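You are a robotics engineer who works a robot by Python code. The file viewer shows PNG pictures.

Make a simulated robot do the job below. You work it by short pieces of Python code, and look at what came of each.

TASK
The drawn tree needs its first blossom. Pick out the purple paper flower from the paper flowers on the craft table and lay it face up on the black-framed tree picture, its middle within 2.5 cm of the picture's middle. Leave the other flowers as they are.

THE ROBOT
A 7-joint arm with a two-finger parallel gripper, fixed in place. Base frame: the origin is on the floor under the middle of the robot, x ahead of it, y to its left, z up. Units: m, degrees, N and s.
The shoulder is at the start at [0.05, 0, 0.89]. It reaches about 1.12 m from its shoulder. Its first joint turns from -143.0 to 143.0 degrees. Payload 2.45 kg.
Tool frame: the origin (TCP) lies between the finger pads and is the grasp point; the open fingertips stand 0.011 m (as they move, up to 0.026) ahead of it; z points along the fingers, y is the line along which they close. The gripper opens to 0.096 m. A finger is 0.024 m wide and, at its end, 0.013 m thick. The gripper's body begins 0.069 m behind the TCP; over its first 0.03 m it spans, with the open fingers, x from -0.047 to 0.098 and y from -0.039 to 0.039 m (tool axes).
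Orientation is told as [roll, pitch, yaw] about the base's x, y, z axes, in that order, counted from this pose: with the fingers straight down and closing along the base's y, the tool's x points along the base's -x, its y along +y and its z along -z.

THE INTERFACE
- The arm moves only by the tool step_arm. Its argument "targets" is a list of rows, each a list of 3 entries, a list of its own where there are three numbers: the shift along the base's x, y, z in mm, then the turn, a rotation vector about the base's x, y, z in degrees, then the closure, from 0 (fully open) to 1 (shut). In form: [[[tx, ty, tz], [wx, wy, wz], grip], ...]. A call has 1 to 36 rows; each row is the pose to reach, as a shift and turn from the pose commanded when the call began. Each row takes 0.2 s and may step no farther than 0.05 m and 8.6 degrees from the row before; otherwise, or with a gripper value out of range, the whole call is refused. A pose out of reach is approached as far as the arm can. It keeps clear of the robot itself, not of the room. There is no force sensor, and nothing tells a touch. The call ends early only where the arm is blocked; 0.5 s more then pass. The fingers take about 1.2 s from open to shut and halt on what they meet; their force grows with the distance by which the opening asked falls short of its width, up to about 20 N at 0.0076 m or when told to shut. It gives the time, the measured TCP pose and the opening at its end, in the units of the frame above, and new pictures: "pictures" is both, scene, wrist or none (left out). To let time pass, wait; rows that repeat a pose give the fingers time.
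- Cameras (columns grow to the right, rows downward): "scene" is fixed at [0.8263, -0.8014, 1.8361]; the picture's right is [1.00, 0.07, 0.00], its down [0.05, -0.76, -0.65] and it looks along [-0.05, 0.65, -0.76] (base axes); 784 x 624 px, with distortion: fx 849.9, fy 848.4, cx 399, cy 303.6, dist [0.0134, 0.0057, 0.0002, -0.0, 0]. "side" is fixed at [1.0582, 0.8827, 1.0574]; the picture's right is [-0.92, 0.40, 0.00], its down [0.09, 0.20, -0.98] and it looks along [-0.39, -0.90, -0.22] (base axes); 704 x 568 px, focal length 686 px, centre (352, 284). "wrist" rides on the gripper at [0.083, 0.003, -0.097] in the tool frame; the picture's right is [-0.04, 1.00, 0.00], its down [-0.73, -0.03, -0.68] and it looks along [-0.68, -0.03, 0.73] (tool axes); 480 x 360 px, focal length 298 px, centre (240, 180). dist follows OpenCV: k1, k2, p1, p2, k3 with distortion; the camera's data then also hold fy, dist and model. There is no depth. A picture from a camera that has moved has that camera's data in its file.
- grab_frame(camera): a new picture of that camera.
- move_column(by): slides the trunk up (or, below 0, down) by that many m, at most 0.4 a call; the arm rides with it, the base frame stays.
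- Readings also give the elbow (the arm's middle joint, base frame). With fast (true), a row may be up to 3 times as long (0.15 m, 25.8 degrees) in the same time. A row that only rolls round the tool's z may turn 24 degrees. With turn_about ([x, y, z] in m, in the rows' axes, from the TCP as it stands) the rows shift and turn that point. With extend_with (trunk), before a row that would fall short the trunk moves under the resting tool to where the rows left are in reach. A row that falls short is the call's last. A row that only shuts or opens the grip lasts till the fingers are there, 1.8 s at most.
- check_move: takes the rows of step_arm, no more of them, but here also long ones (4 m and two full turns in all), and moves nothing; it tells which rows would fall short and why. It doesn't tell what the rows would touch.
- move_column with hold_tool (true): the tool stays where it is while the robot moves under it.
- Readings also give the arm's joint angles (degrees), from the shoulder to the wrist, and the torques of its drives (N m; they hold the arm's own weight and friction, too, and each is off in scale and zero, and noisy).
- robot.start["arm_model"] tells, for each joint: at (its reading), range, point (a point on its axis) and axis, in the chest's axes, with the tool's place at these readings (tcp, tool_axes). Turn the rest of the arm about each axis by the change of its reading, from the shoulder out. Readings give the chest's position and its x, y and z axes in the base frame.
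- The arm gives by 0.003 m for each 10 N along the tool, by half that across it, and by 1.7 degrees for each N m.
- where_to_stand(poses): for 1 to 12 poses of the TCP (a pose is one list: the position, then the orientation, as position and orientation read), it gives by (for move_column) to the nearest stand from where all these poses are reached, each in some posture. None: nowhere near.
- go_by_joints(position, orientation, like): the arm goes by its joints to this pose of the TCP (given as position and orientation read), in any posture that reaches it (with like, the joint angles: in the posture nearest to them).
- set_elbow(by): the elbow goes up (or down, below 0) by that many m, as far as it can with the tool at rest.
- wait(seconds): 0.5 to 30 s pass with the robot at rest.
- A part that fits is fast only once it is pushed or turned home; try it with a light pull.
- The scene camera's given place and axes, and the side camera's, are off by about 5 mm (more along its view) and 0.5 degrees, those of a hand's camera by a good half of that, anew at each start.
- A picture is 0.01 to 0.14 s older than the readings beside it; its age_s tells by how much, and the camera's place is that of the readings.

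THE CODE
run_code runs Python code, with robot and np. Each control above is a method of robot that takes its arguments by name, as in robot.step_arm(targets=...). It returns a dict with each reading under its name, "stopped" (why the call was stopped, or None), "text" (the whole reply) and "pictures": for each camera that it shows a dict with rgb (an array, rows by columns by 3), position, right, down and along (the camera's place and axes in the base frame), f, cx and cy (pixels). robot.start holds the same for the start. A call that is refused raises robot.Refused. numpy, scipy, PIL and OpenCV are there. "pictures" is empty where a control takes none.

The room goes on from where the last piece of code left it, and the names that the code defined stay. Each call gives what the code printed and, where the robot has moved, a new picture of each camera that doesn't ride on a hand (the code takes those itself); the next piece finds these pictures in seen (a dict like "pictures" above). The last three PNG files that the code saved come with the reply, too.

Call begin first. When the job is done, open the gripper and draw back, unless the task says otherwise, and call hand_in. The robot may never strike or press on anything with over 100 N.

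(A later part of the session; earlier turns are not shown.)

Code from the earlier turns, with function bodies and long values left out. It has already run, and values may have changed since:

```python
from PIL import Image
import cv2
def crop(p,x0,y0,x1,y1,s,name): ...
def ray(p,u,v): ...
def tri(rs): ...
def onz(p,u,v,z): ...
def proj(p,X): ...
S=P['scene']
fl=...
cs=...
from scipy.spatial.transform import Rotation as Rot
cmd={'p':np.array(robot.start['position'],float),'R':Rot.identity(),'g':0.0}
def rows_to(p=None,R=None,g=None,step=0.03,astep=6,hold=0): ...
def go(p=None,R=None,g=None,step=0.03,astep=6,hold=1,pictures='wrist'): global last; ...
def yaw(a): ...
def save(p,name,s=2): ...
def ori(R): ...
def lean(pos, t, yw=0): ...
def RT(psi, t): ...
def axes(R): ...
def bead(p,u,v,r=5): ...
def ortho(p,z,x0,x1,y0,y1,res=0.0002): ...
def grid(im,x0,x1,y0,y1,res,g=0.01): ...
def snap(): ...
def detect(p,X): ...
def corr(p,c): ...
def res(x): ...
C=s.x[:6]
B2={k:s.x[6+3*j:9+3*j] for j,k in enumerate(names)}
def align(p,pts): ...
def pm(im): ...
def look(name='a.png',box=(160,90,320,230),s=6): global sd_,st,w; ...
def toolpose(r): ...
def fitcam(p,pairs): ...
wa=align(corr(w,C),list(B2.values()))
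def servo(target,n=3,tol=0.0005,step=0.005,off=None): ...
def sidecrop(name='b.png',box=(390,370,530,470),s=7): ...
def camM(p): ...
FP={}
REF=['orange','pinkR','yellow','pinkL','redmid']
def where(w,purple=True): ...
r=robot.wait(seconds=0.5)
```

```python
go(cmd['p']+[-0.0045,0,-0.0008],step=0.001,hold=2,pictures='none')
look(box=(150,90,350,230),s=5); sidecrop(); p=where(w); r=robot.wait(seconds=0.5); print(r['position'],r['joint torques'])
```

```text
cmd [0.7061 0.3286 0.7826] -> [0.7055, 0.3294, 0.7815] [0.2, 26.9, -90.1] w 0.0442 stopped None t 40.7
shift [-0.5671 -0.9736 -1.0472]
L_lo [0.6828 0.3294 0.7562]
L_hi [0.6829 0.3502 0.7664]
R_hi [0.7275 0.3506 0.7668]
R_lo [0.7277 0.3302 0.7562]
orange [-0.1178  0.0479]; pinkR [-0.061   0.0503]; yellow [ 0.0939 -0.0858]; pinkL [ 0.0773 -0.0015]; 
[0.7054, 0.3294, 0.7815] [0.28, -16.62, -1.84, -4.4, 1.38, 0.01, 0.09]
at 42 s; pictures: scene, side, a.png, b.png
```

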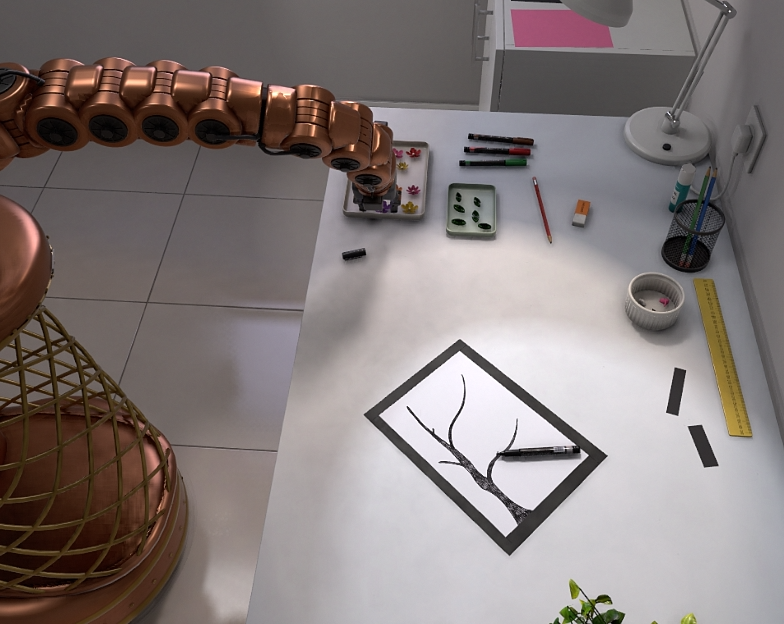

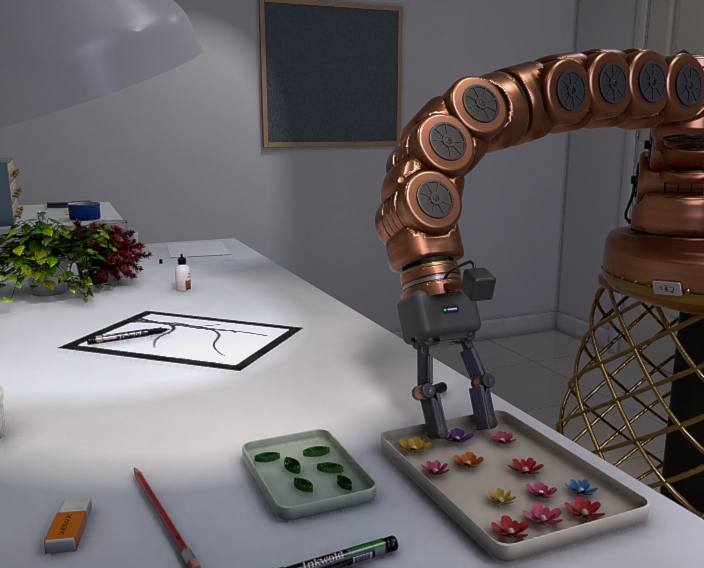

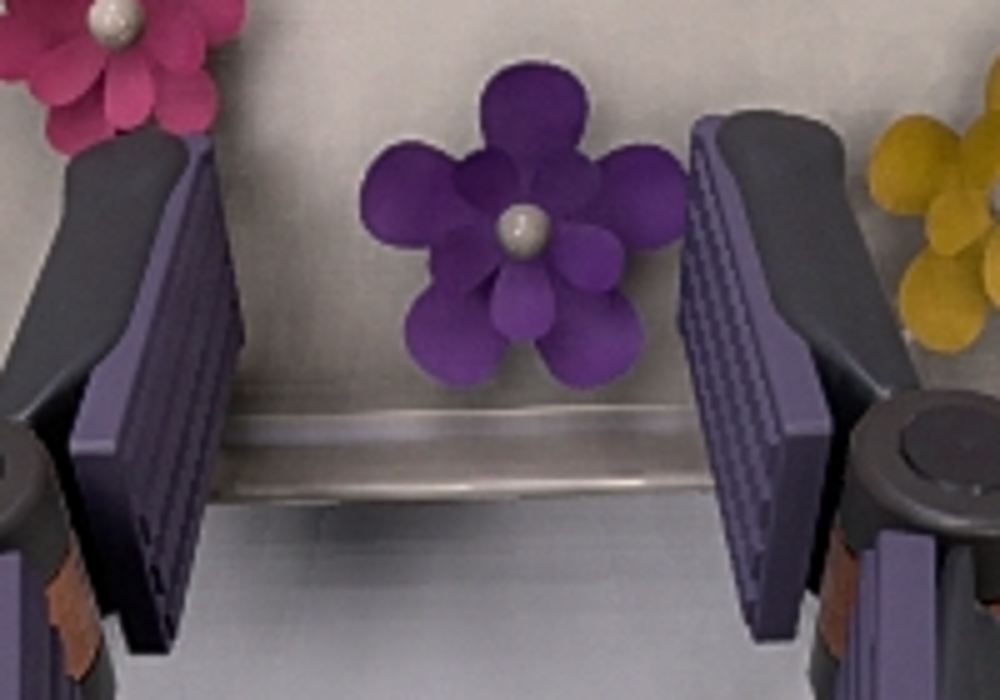

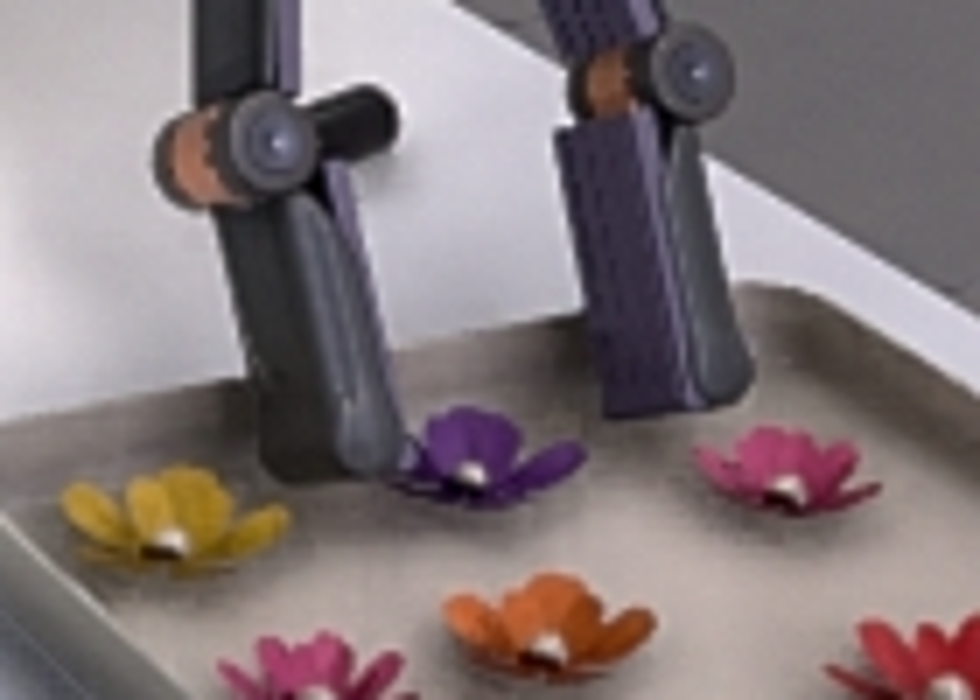

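```python
go(cmd['p']+[0.0028,0,0.0006],step=0.001,hold=1,pictures='none')
go(g=1-0.040/0.0961,hold=3,pictures='none')
go(cmd['p']+[0.002,0.0055,0],step=0.001,hold=2,pictures='none')
look(box=(150,90,350,230),s=5); sidecrop(); p=where(w); r=robot.wait(seconds=0.5); print(r['position'],r['joint torques'])
```

```text
cmd [0.7089 0.3286 0.7832] -> [0.7078, 0.3292, 0.7834] [0.0, 26.9, -90.1] w 0.0442 stopped None t 42.9
cmd [0.7089 0.3286 0.7832] -> [0.7079, 0.3294, 0.7833] [0.0, 26.9, -90.1] w 0.0398 stopped None t 44.0
cmd [0.7109 0.3341 0.7832] -> [0.7108, 0.335, 0.7816] [0.0, 26.9, -90.1] w 0.0398 stopped None t 45.7
shift [-0.9233 -0.4242 -1.0798]
L_lo [0.6877 0.3345 0.7568]
L_hi [0.6878 0.3553 0.767 ]
R_hi [0.7324 0.3556 0.7673]
R_lo [0.7326 0.3352 0.7567]
orange [-0.1913  0.0645]; pinkR [ 0.0375 -0.1625]; yellow [0.1958 0.0265]; pinkL [0.058  0.0568]; 
[0.7098, 0.3342, 0.784] [0.43, -17.0, -1.69, -4.34, 1.41, 0.05, -0.01]
at 47 s; pictures: scene, side, a.png, b.png
```

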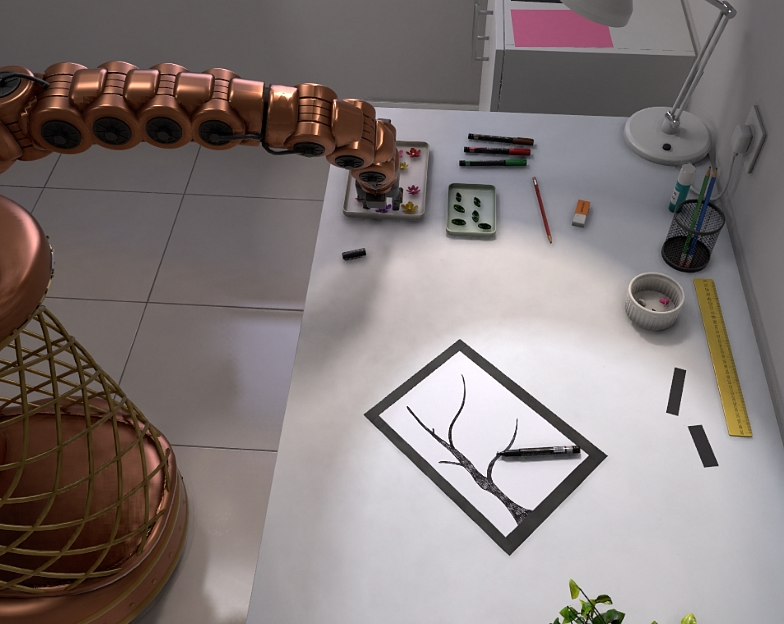

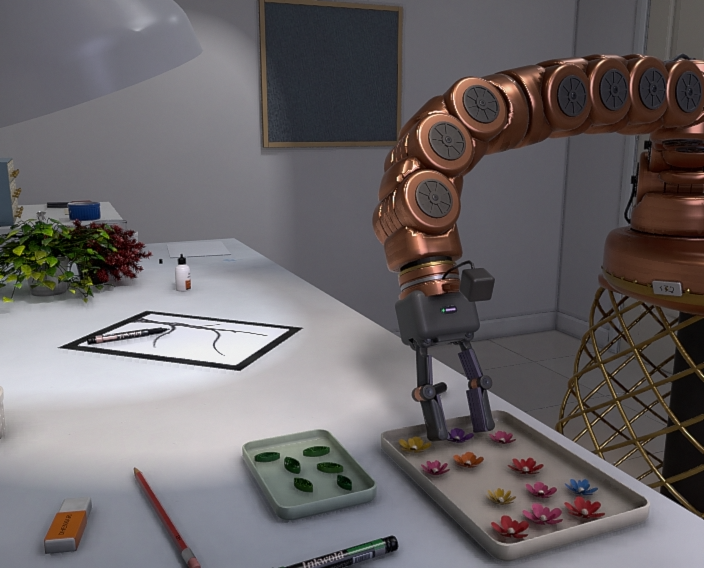

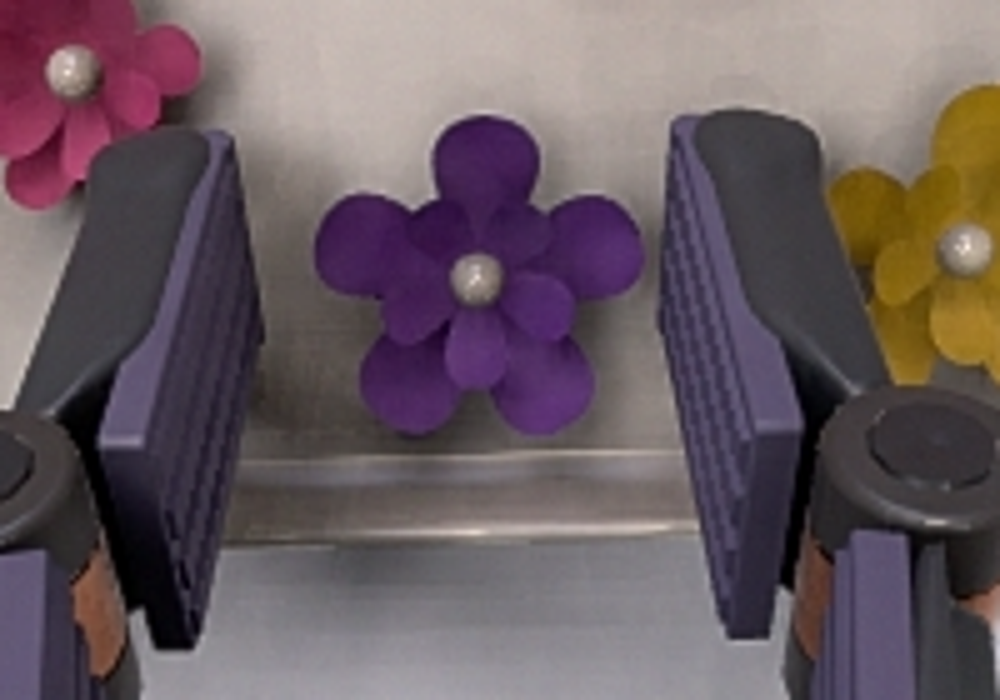

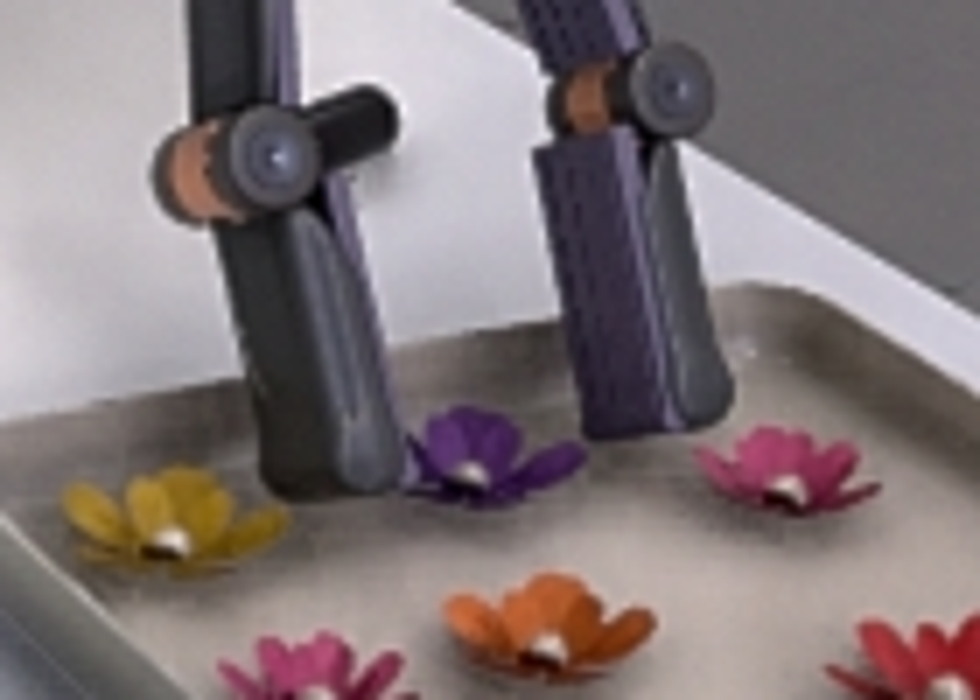

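```python
go(cmd['p']+[0.0005,0.002,-0.0007],step=0.001,hold=1,pictures='none')
go(g=1-0.0355/0.0961,hold=2,pictures='none')
go(g=1-0.0295/0.0961,hold=5,pictures='none')
look(box=(150,90,350,230),s=5); sidecrop(); p=where(w); r=robot.wait(seconds=0.5); print(r['position'],r['grip_width'],r['joint torques'])
```

```text
cmd [0.7114 0.3361 0.7825] -> [0.711, 0.3359, 0.7819] [0.0, 26.9, -90.1] w 0.0398 stopped None t 47.7
cmd [0.7114 0.3361 0.7825] -> [0.711, 0.336, 0.7823] [0.0, 26.9, -90.1] w 0.0352 stopped None t 48.7
cmd [0.7114 0.3361 0.7825] -> [0.7103, 0.3368, 0.7824] [0.0, 26.9, -90.1] w 0.0307 stopped None t 50.3
shift [-0.3567 -0.4612 -0.2469]
L_lo [0.6879 0.3366 0.7571]
L_hi [0.688  0.3574 0.7673]
R_hi [0.7326 0.3578 0.7676]
R_lo [0.7328 0.3374 0.757 ]
orange [-0.1034  0.0404]; pinkR [-0.059  -0.0725]; yellow [0.1649 0.0096]; pinkL [0.0142 0.0298]; 
[0.7103, 0.3368, 0.7824] 0.0307 [0.01, -15.92, -1.76, -3.32, 1.33, 0.18, 0.01]
at 51 s; pictures: scene, side, a.png, b.png
```

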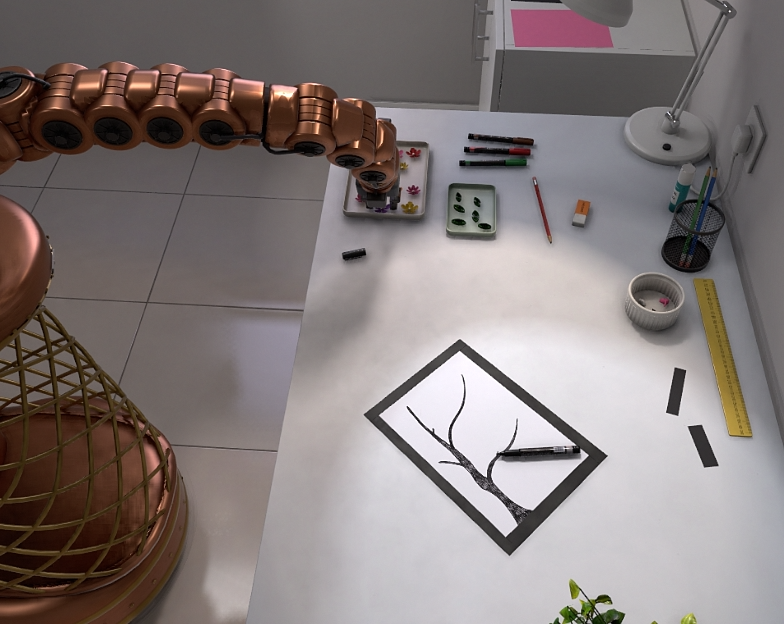

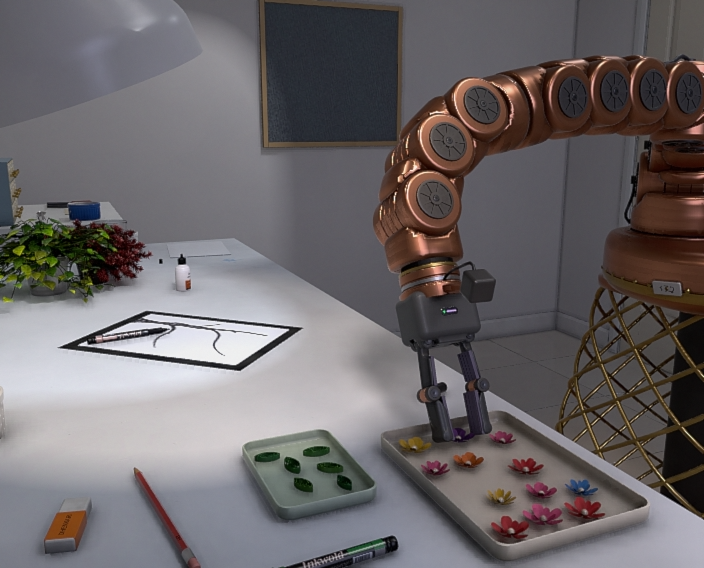

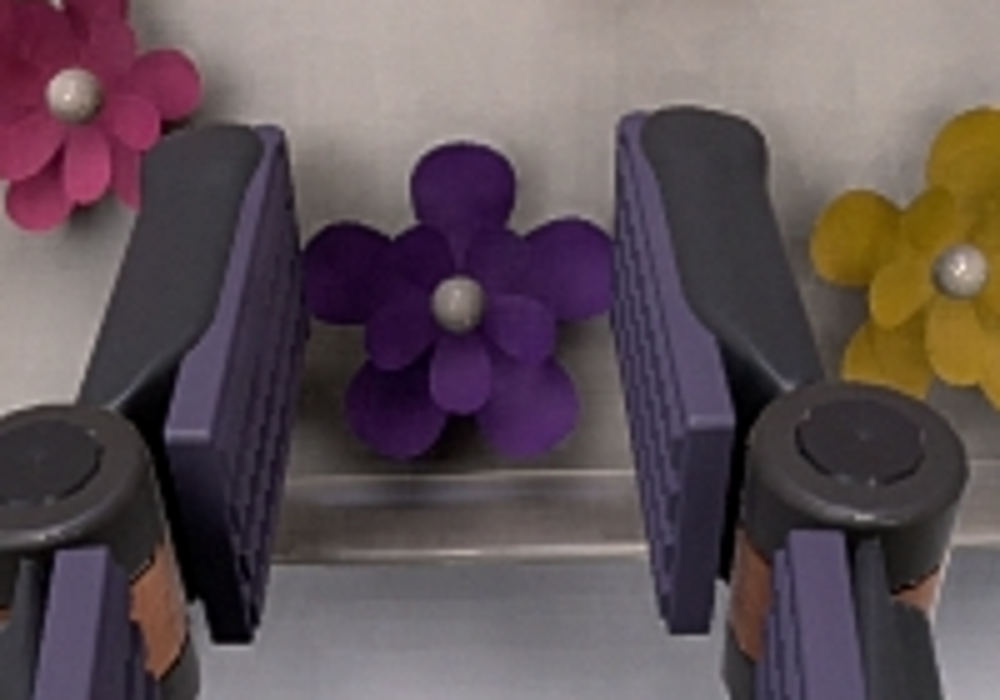

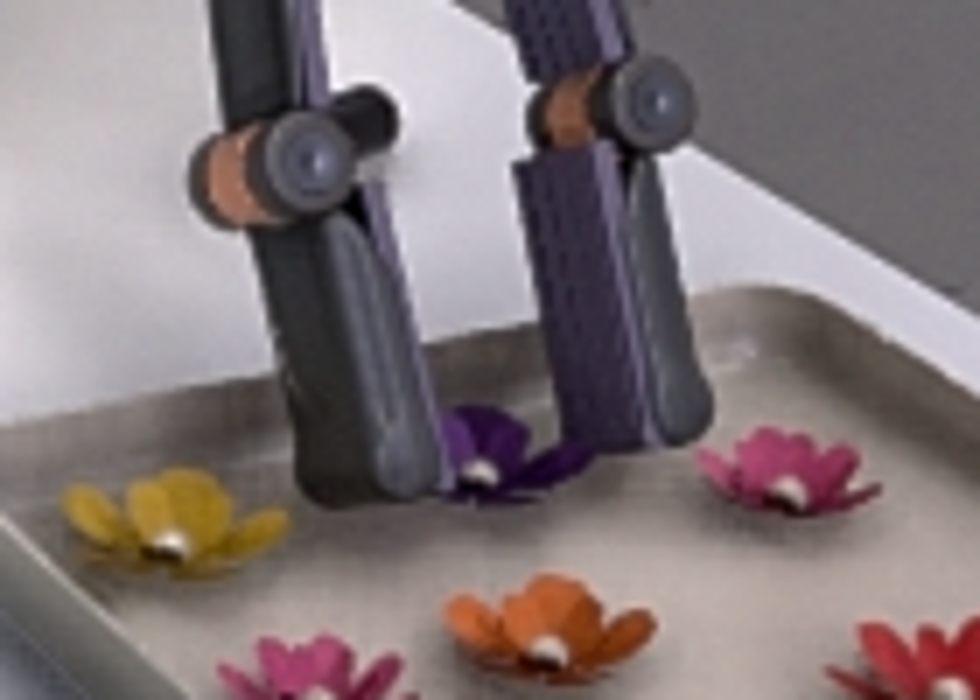

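```python
grasp_r=r; grasp_w=w
go(cmd['p']+[0,0.002,0.025],step=0.003,hold=2,pictures='none')
look(box=(150,90,350,230),s=5); sidecrop(box=(390,350,530,470)); p=where(w); r=robot.wait(seconds=0.5); print(r['position'],r['grip_width'],r['joint torques'])
```

```text
cmd [0.7114 0.3381 0.8075] -> [0.7114, 0.3387, 0.8071] [0.0, 26.9, -90.1] w 0.0307 stopped None t 53.7
shift [-0.149   0.0744 -0.0149]
L_lo [0.6876 0.338  0.782 ]
L_hi [0.6877 0.3588 0.7922]
R_hi [0.7324 0.3592 0.7925]
R_lo [0.7325 0.3388 0.782 ]
orange [-0.0874  0.0727]; pinkR [-0.1125  0.01  ]; yellow [ 0.2158 -0.0858]; pinkL [0.075  0.0264]; 
[0.7113, 0.3388, 0.807] 0.0307 [0.52, -17.21, -1.81, -4.49, 1.37, -0.09, 0.02]
at 55 s; pictures: scene, side, a.png, b.png
```

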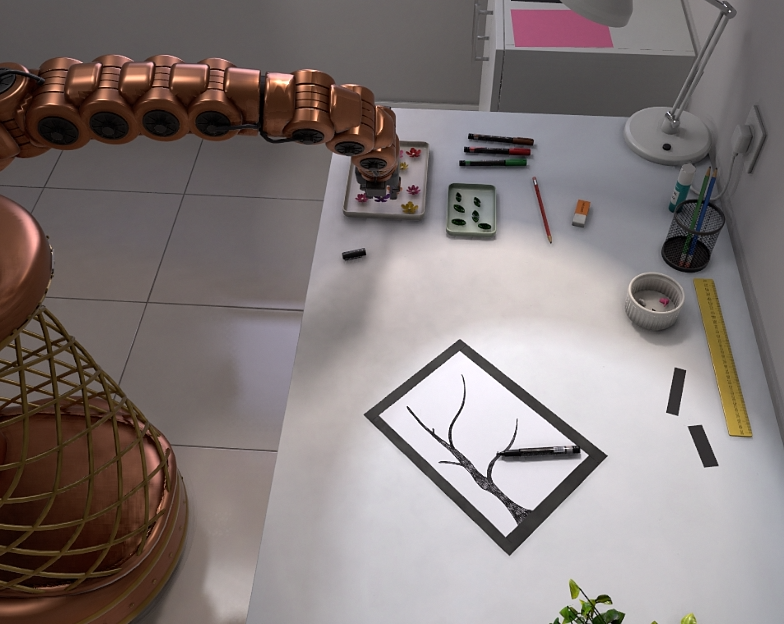

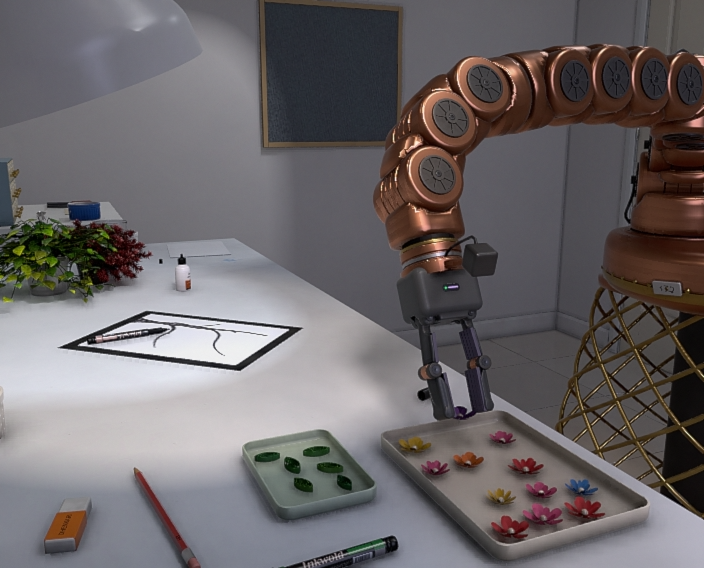

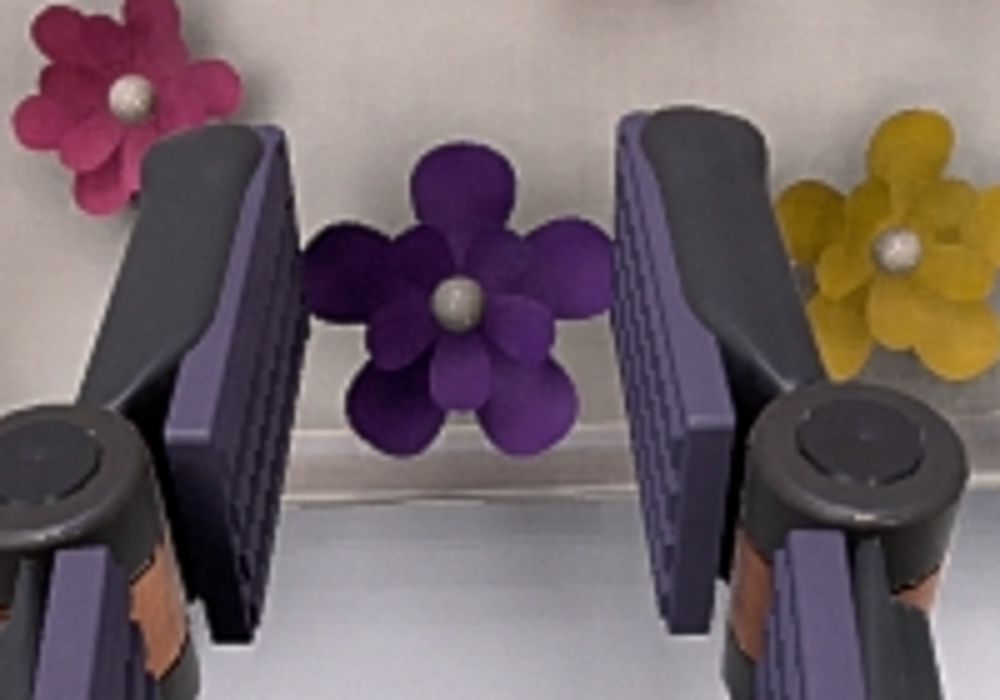

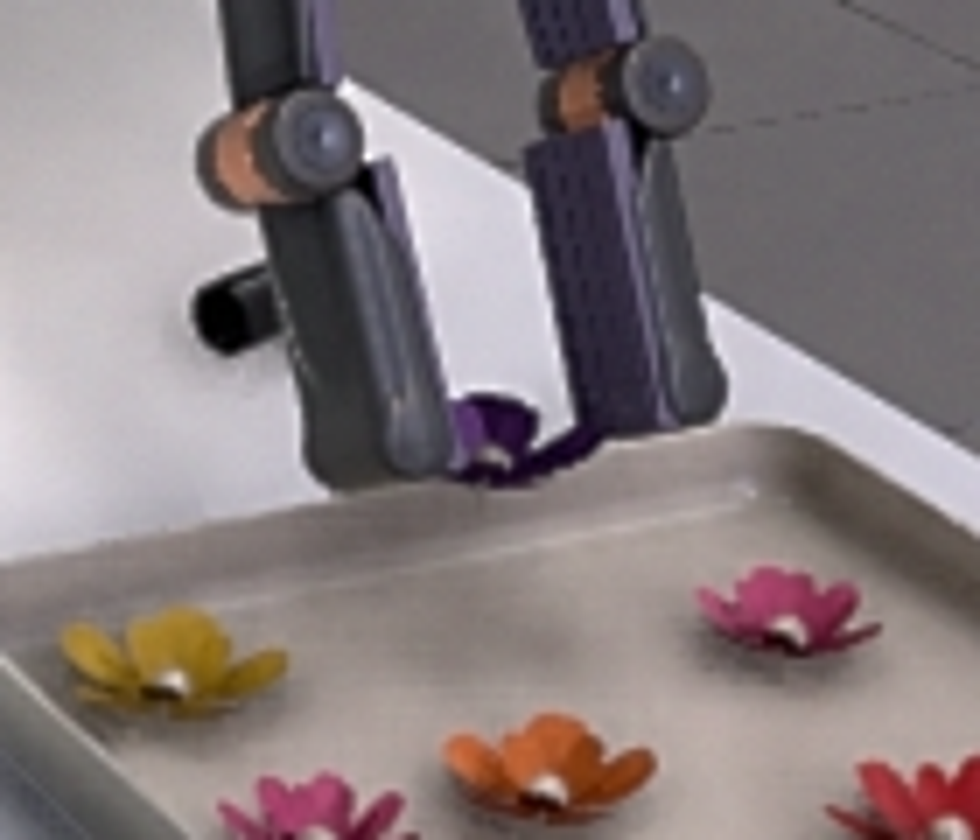

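```python
def path(wps,step=0.025,astep=5):
    p0,Rs=cmd['p'],cmd['R']; rows=[]; pa,Ra=p0,Rs
    for p,R in wps:
        p=np.array(p,float); wv=(R*Ra.inv()).as_rotvec()
        n=int(max(1,np.ceil(np.linalg.norm(p-pa)/step),np.ceil(np.degrees(np.linalg.norm(wv))/astep)))
        for i in range(1,n+1):
            pi=pa+(p-pa)*i/n; Ri=Rot.from_rotvec(wv*i/n)*Ra
            rows.append([list(map(float,(pi-p0)*1000)),list(map(float,(Ri*Rs.inv()).as_rotvec(degrees=True))),float(cmd['g'])])
        pa,Ra=p,R
    return rows
for psi in (-165,-170,-175):
  for t in (27,29):
    wps=[([0.7114,0.338,0.85],RT(-90,27)),([0.78,0.10,0.85],RT(-140,27)),([0.86,-0.115,0.85],RT(psi,t)),([0.89,-0.12,0.83],RT(psi,t)),([0.89,-0.12,0.778],RT(psi,t))]
    rows=path(wps,0.03,6); print(psi,t,len(rows),robot.check_move(targets=rows)['text'])
```

```text
-165 27 23 every row is in reach
-165 29 23 every row is in reach
-170 27 23 every row is in reach
-170 29 23 every row is in reach
-175 27 23 every row is in reach
-175 29 23 every row is in reach
at 55 s; pictures: scene, side
```

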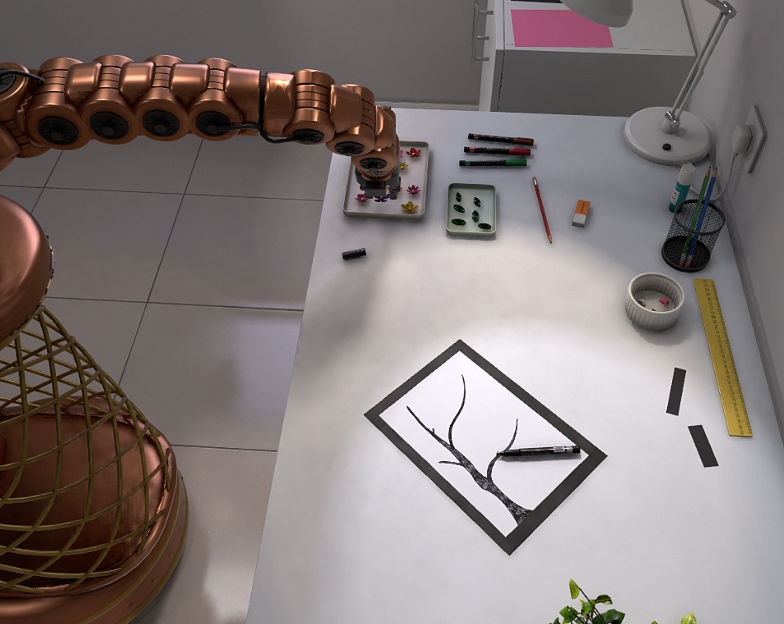

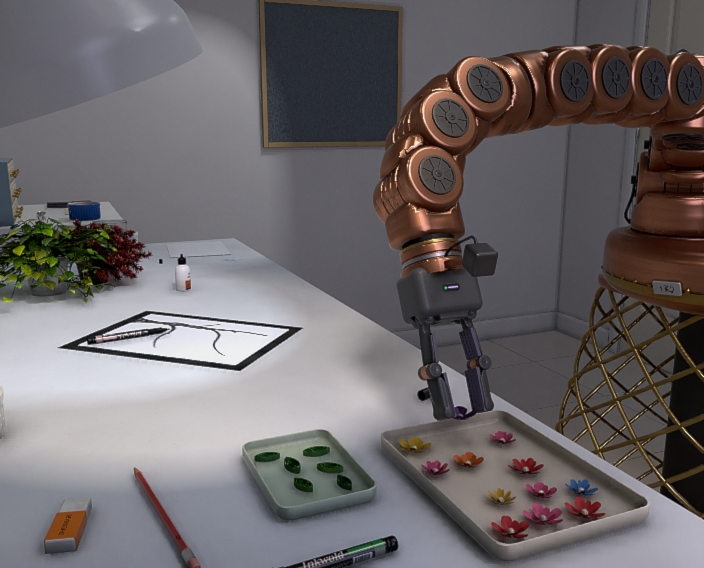

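```python
def run(wps,step=0.02,astep=4):
    rows=path(wps,step,astep); rows+=[rows[-1]]*2; assert len(rows)<=36,len(rows)
    r=robot.step_arm(targets=rows,pictures='none'); cmd.update(p=np.array(wps[-1][0],float),R=wps[-1][1])
    print(r['position'],r['orientation'],r['grip_width'],r['stopped'],r['joint angles']); return r
r=run([([0.7114,0.338,0.85],RT(-90,27)),([0.78,0.10,0.85],RT(-140,27))])
V=[]
if not r['stopped']:
    r=run([([0.86,-0.06,0.86],RT(-168,27))]); V.append(snap())
    r=run([([0.885,-0.125,0.86],RT(-170,27))]); V.append(snap())
    save(V[0],'a.png');save(V[1],'b.png')
```

```text
[0.7789, 0.1026, 0.85] [-0.1, 26.9, -139.8] 0.0307 None [-42.5, 20.6, 29.0, 8.1, -1.9, 19.1, 125.1]
[0.8598, -0.0594, 0.8582] [-0.2, 27.1, -167.8] 0.0307 None [-27.2, 28.6, 23.4, -0.9, 11.7, 24.5, 146.7]
[0.8842, -0.1249, 0.8585] [-0.2, 27.1, -170.3] 0.0307 None [-6.9, 31.2, 13.2, -4.5, 14.6, 27.0, 151.9]
at 64 s; pictures: scene, side, a.png, b.png
```

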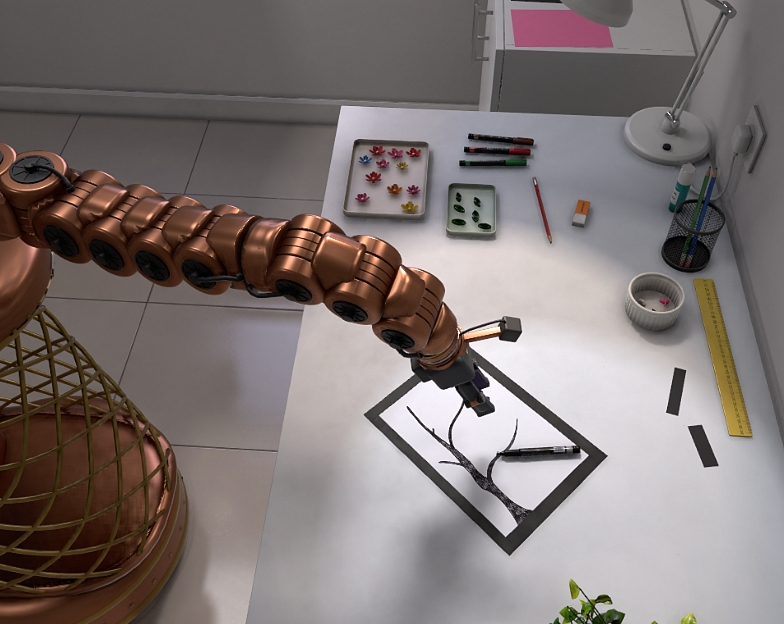

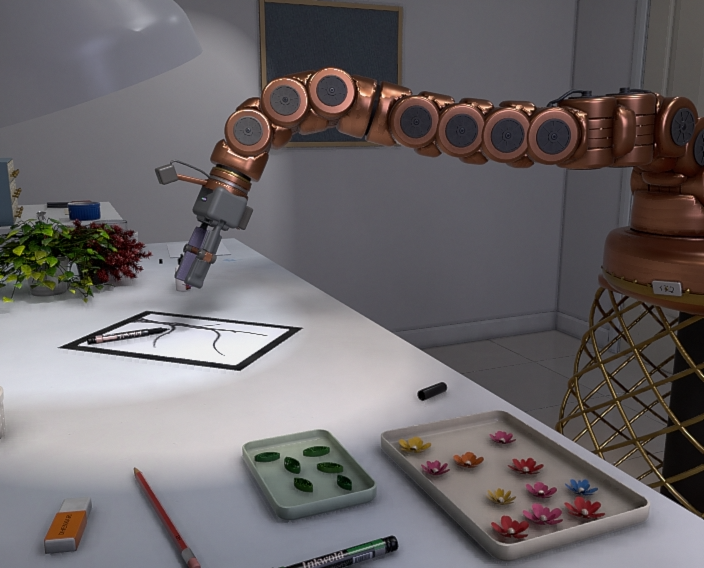

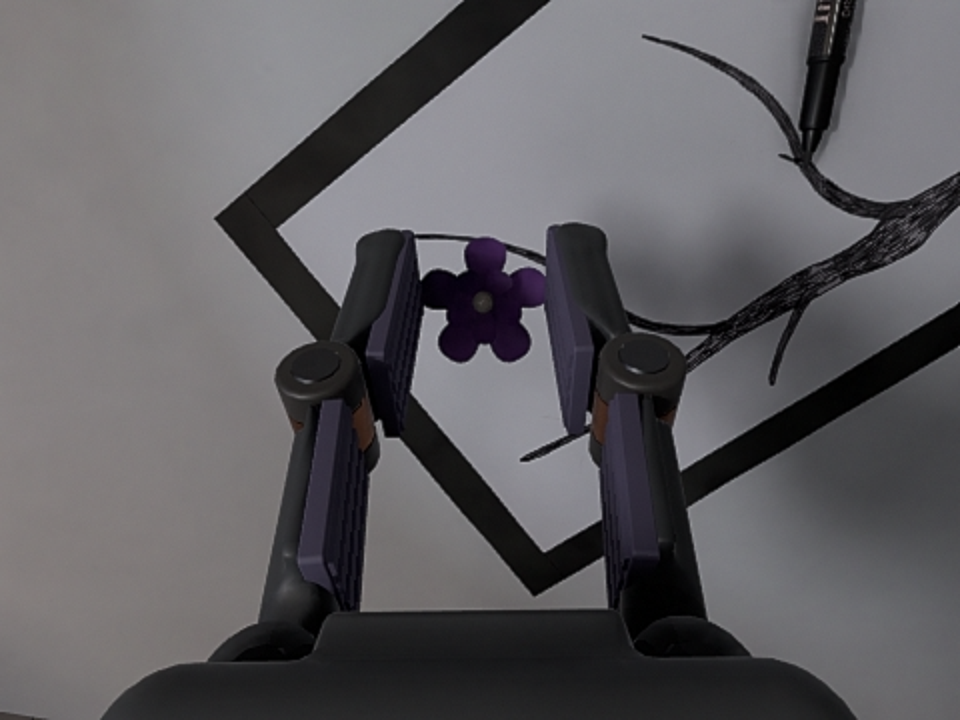

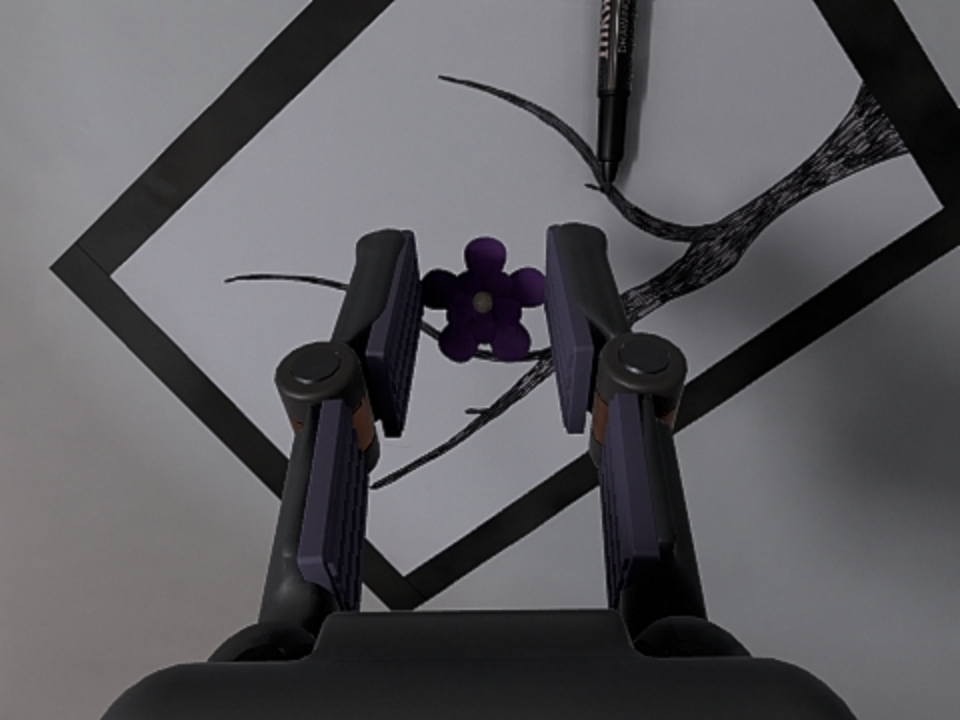

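```python
Vc=[corr(v,C) for v in V]
pts={'top_out':((214,218),(49,267),(440,57)),'top_in':((276,229),(111,275),(439,102)),'left_in':((542,553),(405,577),(114,361)),'br1':((643,36),(439,77),(668,374)),'br3':((521,460),(371,488),(229,324)),'twig':((779,155),(585,185),None),'bot_in':(None,(944,208),(623,849)),'br2':(None,(224,281),(447,197))}
Q={}
for k,(a,b,c) in pts.items():
    if a and b:
        X,e=tri([ray(Vc[0],a[0]/2-.5,a[1]/2-.5),ray(Vc[1],b[0]/2-.5,b[1]/2-.5)]); print(k,X,e)
zt=0.752
pairs=[(onz(Vc[1],b[0]/2-.5,b[1]/2-.5,zt),np.array([350+c[0]/4-.5,325+c[1]/4-.5])) for k,(a,b,c) in pts.items() if c]
pairs+=[(B2[k],np.array([330+fl[k][0][0]/8-.5,125+fl[k][0][1]/8-.5])) for k in B2]
CS=fitcam(S,pairs); Sc=corr(S,CS)
cor=np.array([onz(Sc,350+a[0]/4-.5,325+a[1]/4-.5,zt) for a,b in cs.values()]); print(cor,cor.mean(0),np.linalg.norm(cor-np.roll(cor,1,0),axis=1))
inn=np.array([onz(Sc,350+a[0]/4-.5,325+a[1]/4-.5,zt) for a in ((439,102),(114,361),(623,849),(955,522))]); print(inn.mean(0))
mid=cor.mean(0)
print('marker tip',onz(Vc[1],608/2,186/2,zt+0.005),tri([ray(Vc[0],806/2,158/2),ray(Vc[1],608/2,186/2)]))
box=(0.83,0.99,-0.20,-0.06)
im=grid(np.clip(ortho(Vc[0],zt+0.003,*box,res=0.0002)*1.3,0,255).astype('u1'),*box,0.0002)
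im2=grid(np.clip(ortho(Vc[1],zt+0.003,*box,res=0.0002)*1.3,0,255).astype('u1'),*box,0.0002)
for i in (im,im2): cv2.circle(i,(int((mid[0]-box[0])/0.0002),int((box[3]-mid[1])/0.0002)),125,(255,0,0),1)
Image.fromarray(np.hstack([im,im2])).save('a.png')
# flower's bead in the tool frame at the grasp
pa=align(corr(grasp_w,C),[B2[k] for k in REF]); u,v=bead(grasp_w,150+457/5,90+303/5,4); Xb=onz(pa,u,v,0.758); tp,TA=toolpose(grasp_r); fb=TA.T@(Xb-tp); print(Xb,fb,u,v)
fbc=camM(pa).T@(Xb-pa['position'])
```

```text
top_out [0.859  0.0513 0.7476] [0.0005, 0.0005]
top_in [0.8592 0.0269 0.7466] [0.0005, 0.0005]
left_in [ 0.7388 -0.1066  0.7493] [0.0005, 0.0005]
br1 [ 0.9489 -0.0967  0.7582] [0.0008, 0.0008]
br3 [ 0.7836 -0.0875  0.7535] [0.0003, 0.0003]
twig [ 0.92   -0.1537  0.7602] [0.0004, 0.0004]
[-0.004   0.      0.0006 -0.0021  0.0003  0.0024] [-0.5 -0.3 -0.4  0.5 -0.1  0.3  0.  -0.7 -0.3  0.4  0.6  0.  -0.4 -0.3
  0.2 -0.   0.1  0.   0.3 -0.3  0.4  0.7  0.1  0.1  0.1 -0.5]
[[ 0.8604  0.0474  0.752 ]
 [ 0.7192 -0.1062  0.752 ]
 [ 0.9348 -0.3143  0.752 ]
 [ 1.0788 -0.1524  0.752 ]] [ 0.8983 -0.1314  0.752 ] [0.296  0.2087 0.2997 0.2166]
[ 0.8958 -0.131   0.752 ]
marker tip [ 0.9202 -0.1632  0.757 ] (array([ 0.9201, -0.1617,  0.7648]), [0.0002, 0.0002])
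[0.7099 0.3405 0.758 ] [-0.0077 -0.0005  0.0234] 240.43018974794677 149.16595865193997
at 64 s; pictures: a.png
```

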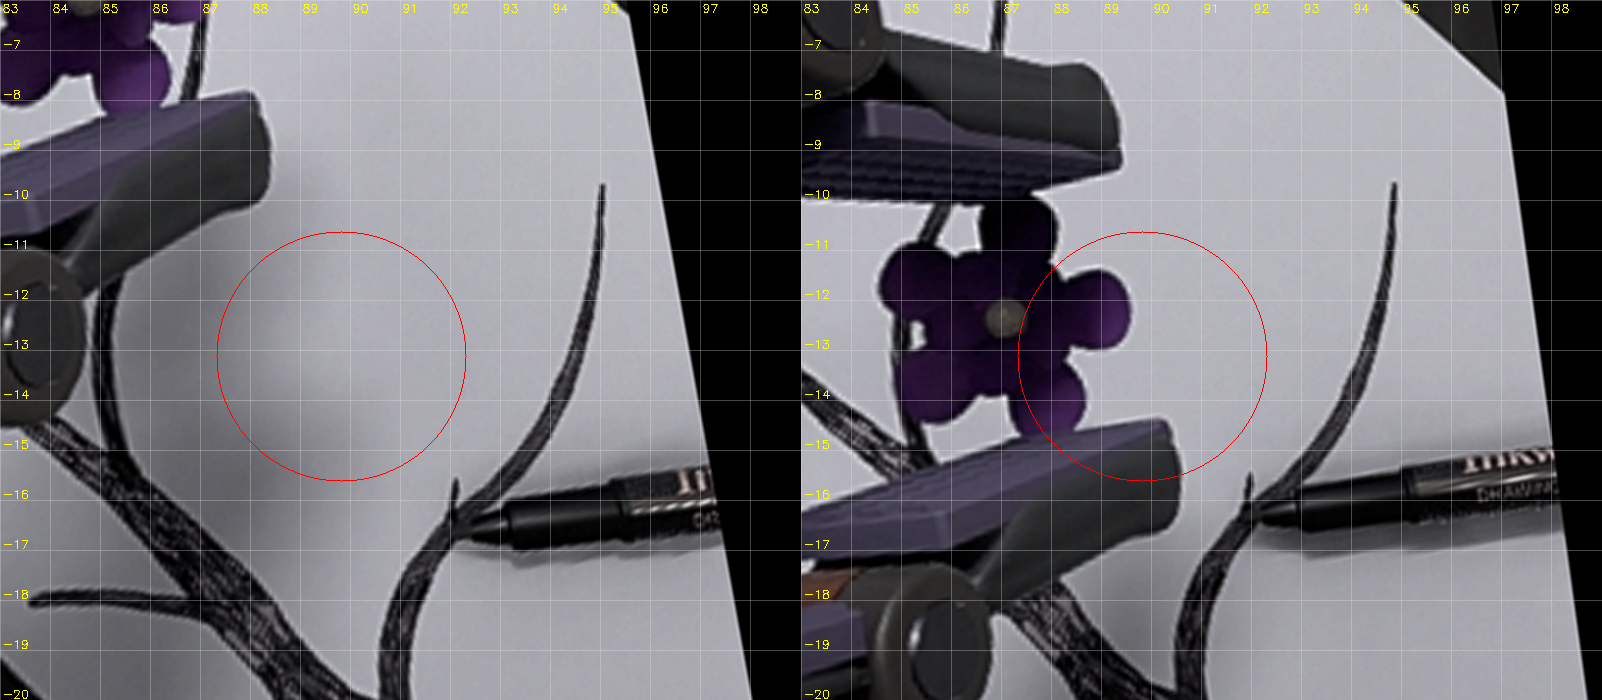

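```python
r=run([([0.8905,-0.129,0.83],RT(-170,27)),([0.8905,-0.129,0.796],RT(-170,27))],step=0.008)
look(box=(120,20,400,230),s=4); sidecrop(box=(110,270,250,370)); V.append(w)
r=robot.wait(seconds=0.5); print(r['position'],r['orientation'],r['joint torques'])
save(w,'c.png')
```

```text
[0.8879, -0.1291, 0.7965] [-0.2, 27.1, -170.3] 0.0307 None [-2.8, 32.0, 10.4, -2.4, 15.2, 23.5, 150.7]
[0.8878, -0.129, 0.7965] [-0.2, 27.1, -170.3] [0.17, -19.82, 0.36, -5.39, 0.63, -0.44, 0.03]
at 67 s; pictures: scene, side, a.png, b.png, c.png
```

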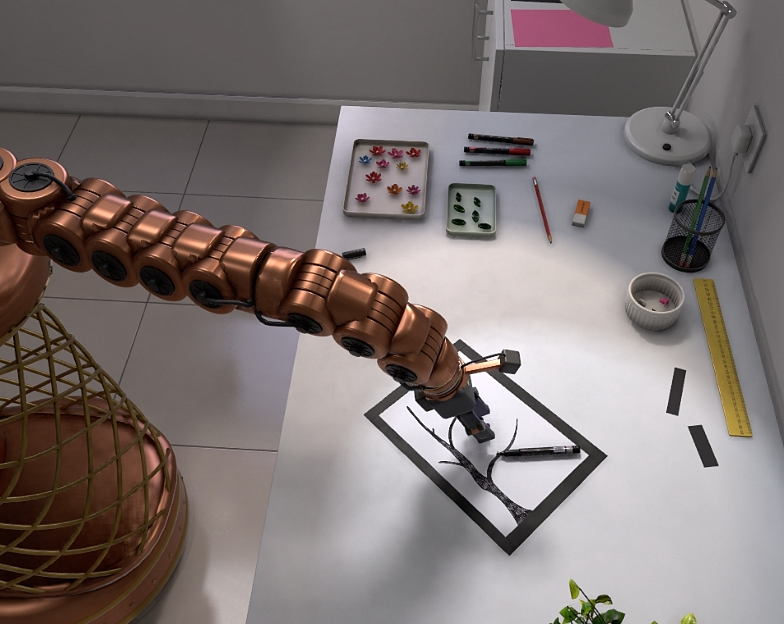

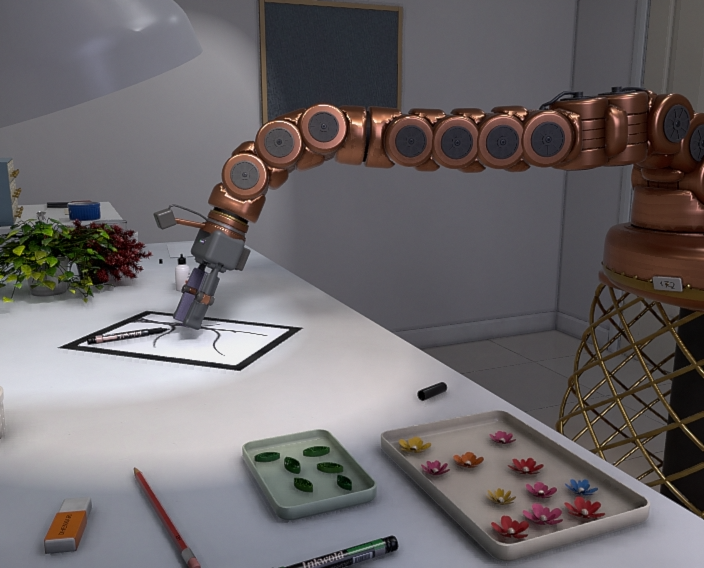

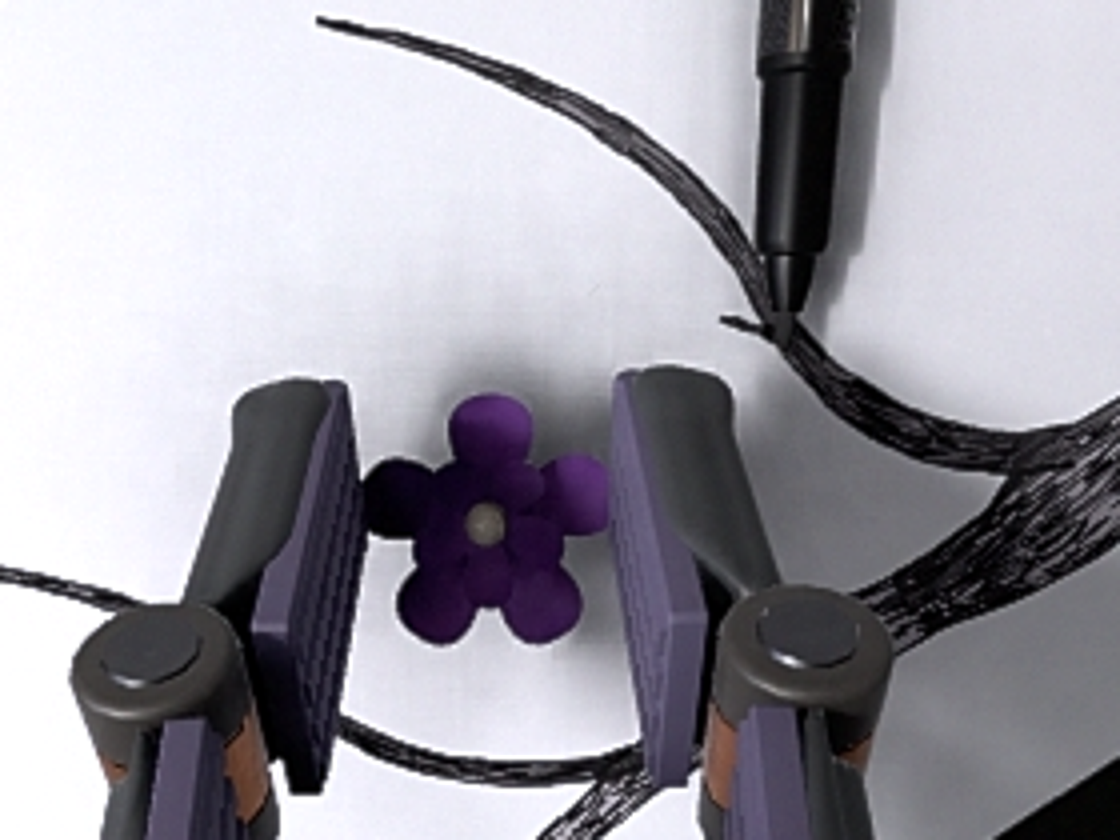

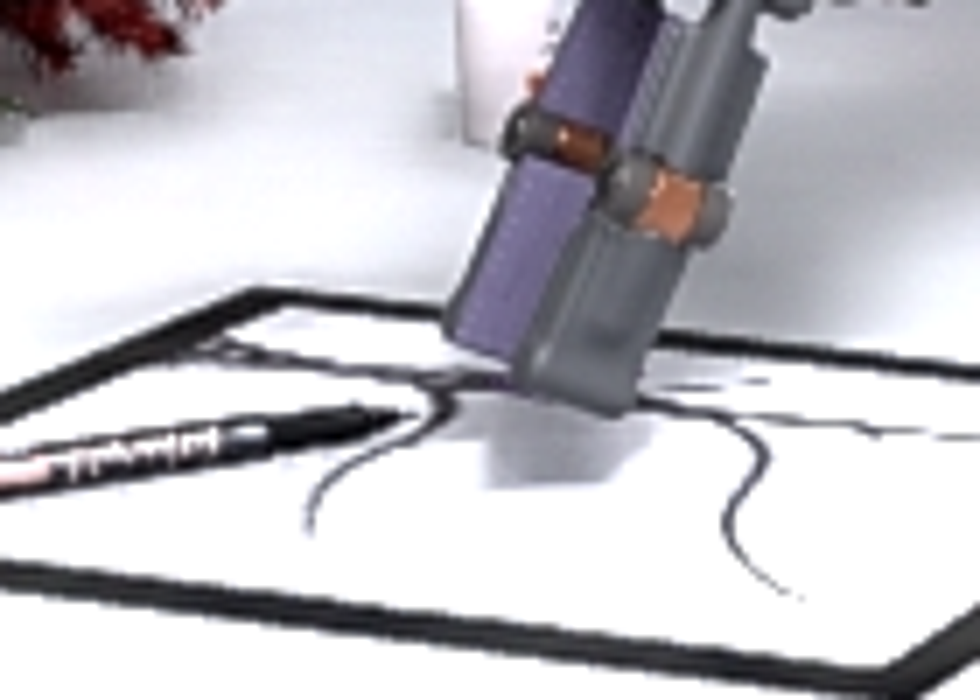

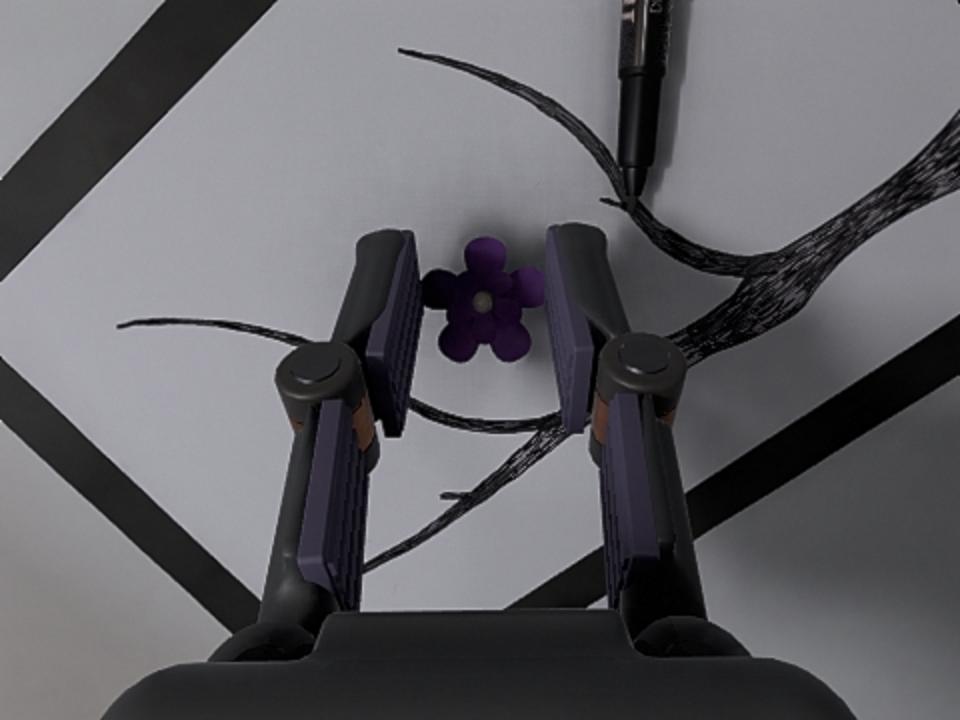

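```python
V2=corr(V[2],C)
m=[((439,77),(398,50)),((585,185),(600,200)),((224,281),(117,327)),((465,411),(440,496))]
for z in (0.748,0.750,0.752,0.754,0.756):
    A=np.array([onz(Vc[1],a[0]/2-.5,a[1]/2-.5,z) for a,b in m]);Bq=np.array([onz(V2,b[0]/2-.5,b[1]/2-.5,z) for a,b in m])
    print(z,np.linalg.norm(A-A.mean(0))/np.linalg.norm(Bq-Bq.mean(0)),(A-Bq).mean(0))
def tq(n=3):
    rs=[robot.wait(seconds=0.5) for _ in range(n)]; print(rs[-1]['position'],np.mean([r['joint torques'] for r in rs],0).round(2)); return rs[-1]
go([0.893,-0.129,0.787],step=0.002,pictures='none');tq()
go([0.893,-0.129,0.784],step=0.001,pictures='none');tq()
look(box=(120,20,400,230),s=4); sidecrop(box=(110,270,250,370))
```

```text
0.748 0.9906645252209951 [ 0.0003 -0.0006  0.    ]
0.75 0.9937020424488381 [ 0.0002 -0.0004  0.    ]
0.752 0.9968107915243484 [ 0.0001 -0.0003  0.    ]
0.754 0.9999933078287425 [-0.0001 -0.0002  0.    ]
0.756 1.0032522485116235 [-0.0002 -0.0001  0.    ]
cmd [ 0.893 -0.129  0.787] -> [0.8924, -0.1298, 0.7878] [-0.2, 27.1, -170.3] w 0.0307 stopped None t 69.0
[0.8924, -0.1297, 0.7873] [  0.16 -20.03   0.09  -5.35   0.6   -0.5    0.04]
cmd [ 0.893 -0.129  0.784] -> [0.8916, -0.1294, 0.7834] [-0.2, 27.1, -170.3] w 0.0307 stopped None t 71.6
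[0.8917, -0.1294, 0.7834] [  0.15 -20.17   0.26  -5.61   0.6   -0.44   0.04]
at 74 s; pictures: scene, side, a.png, b.png
```

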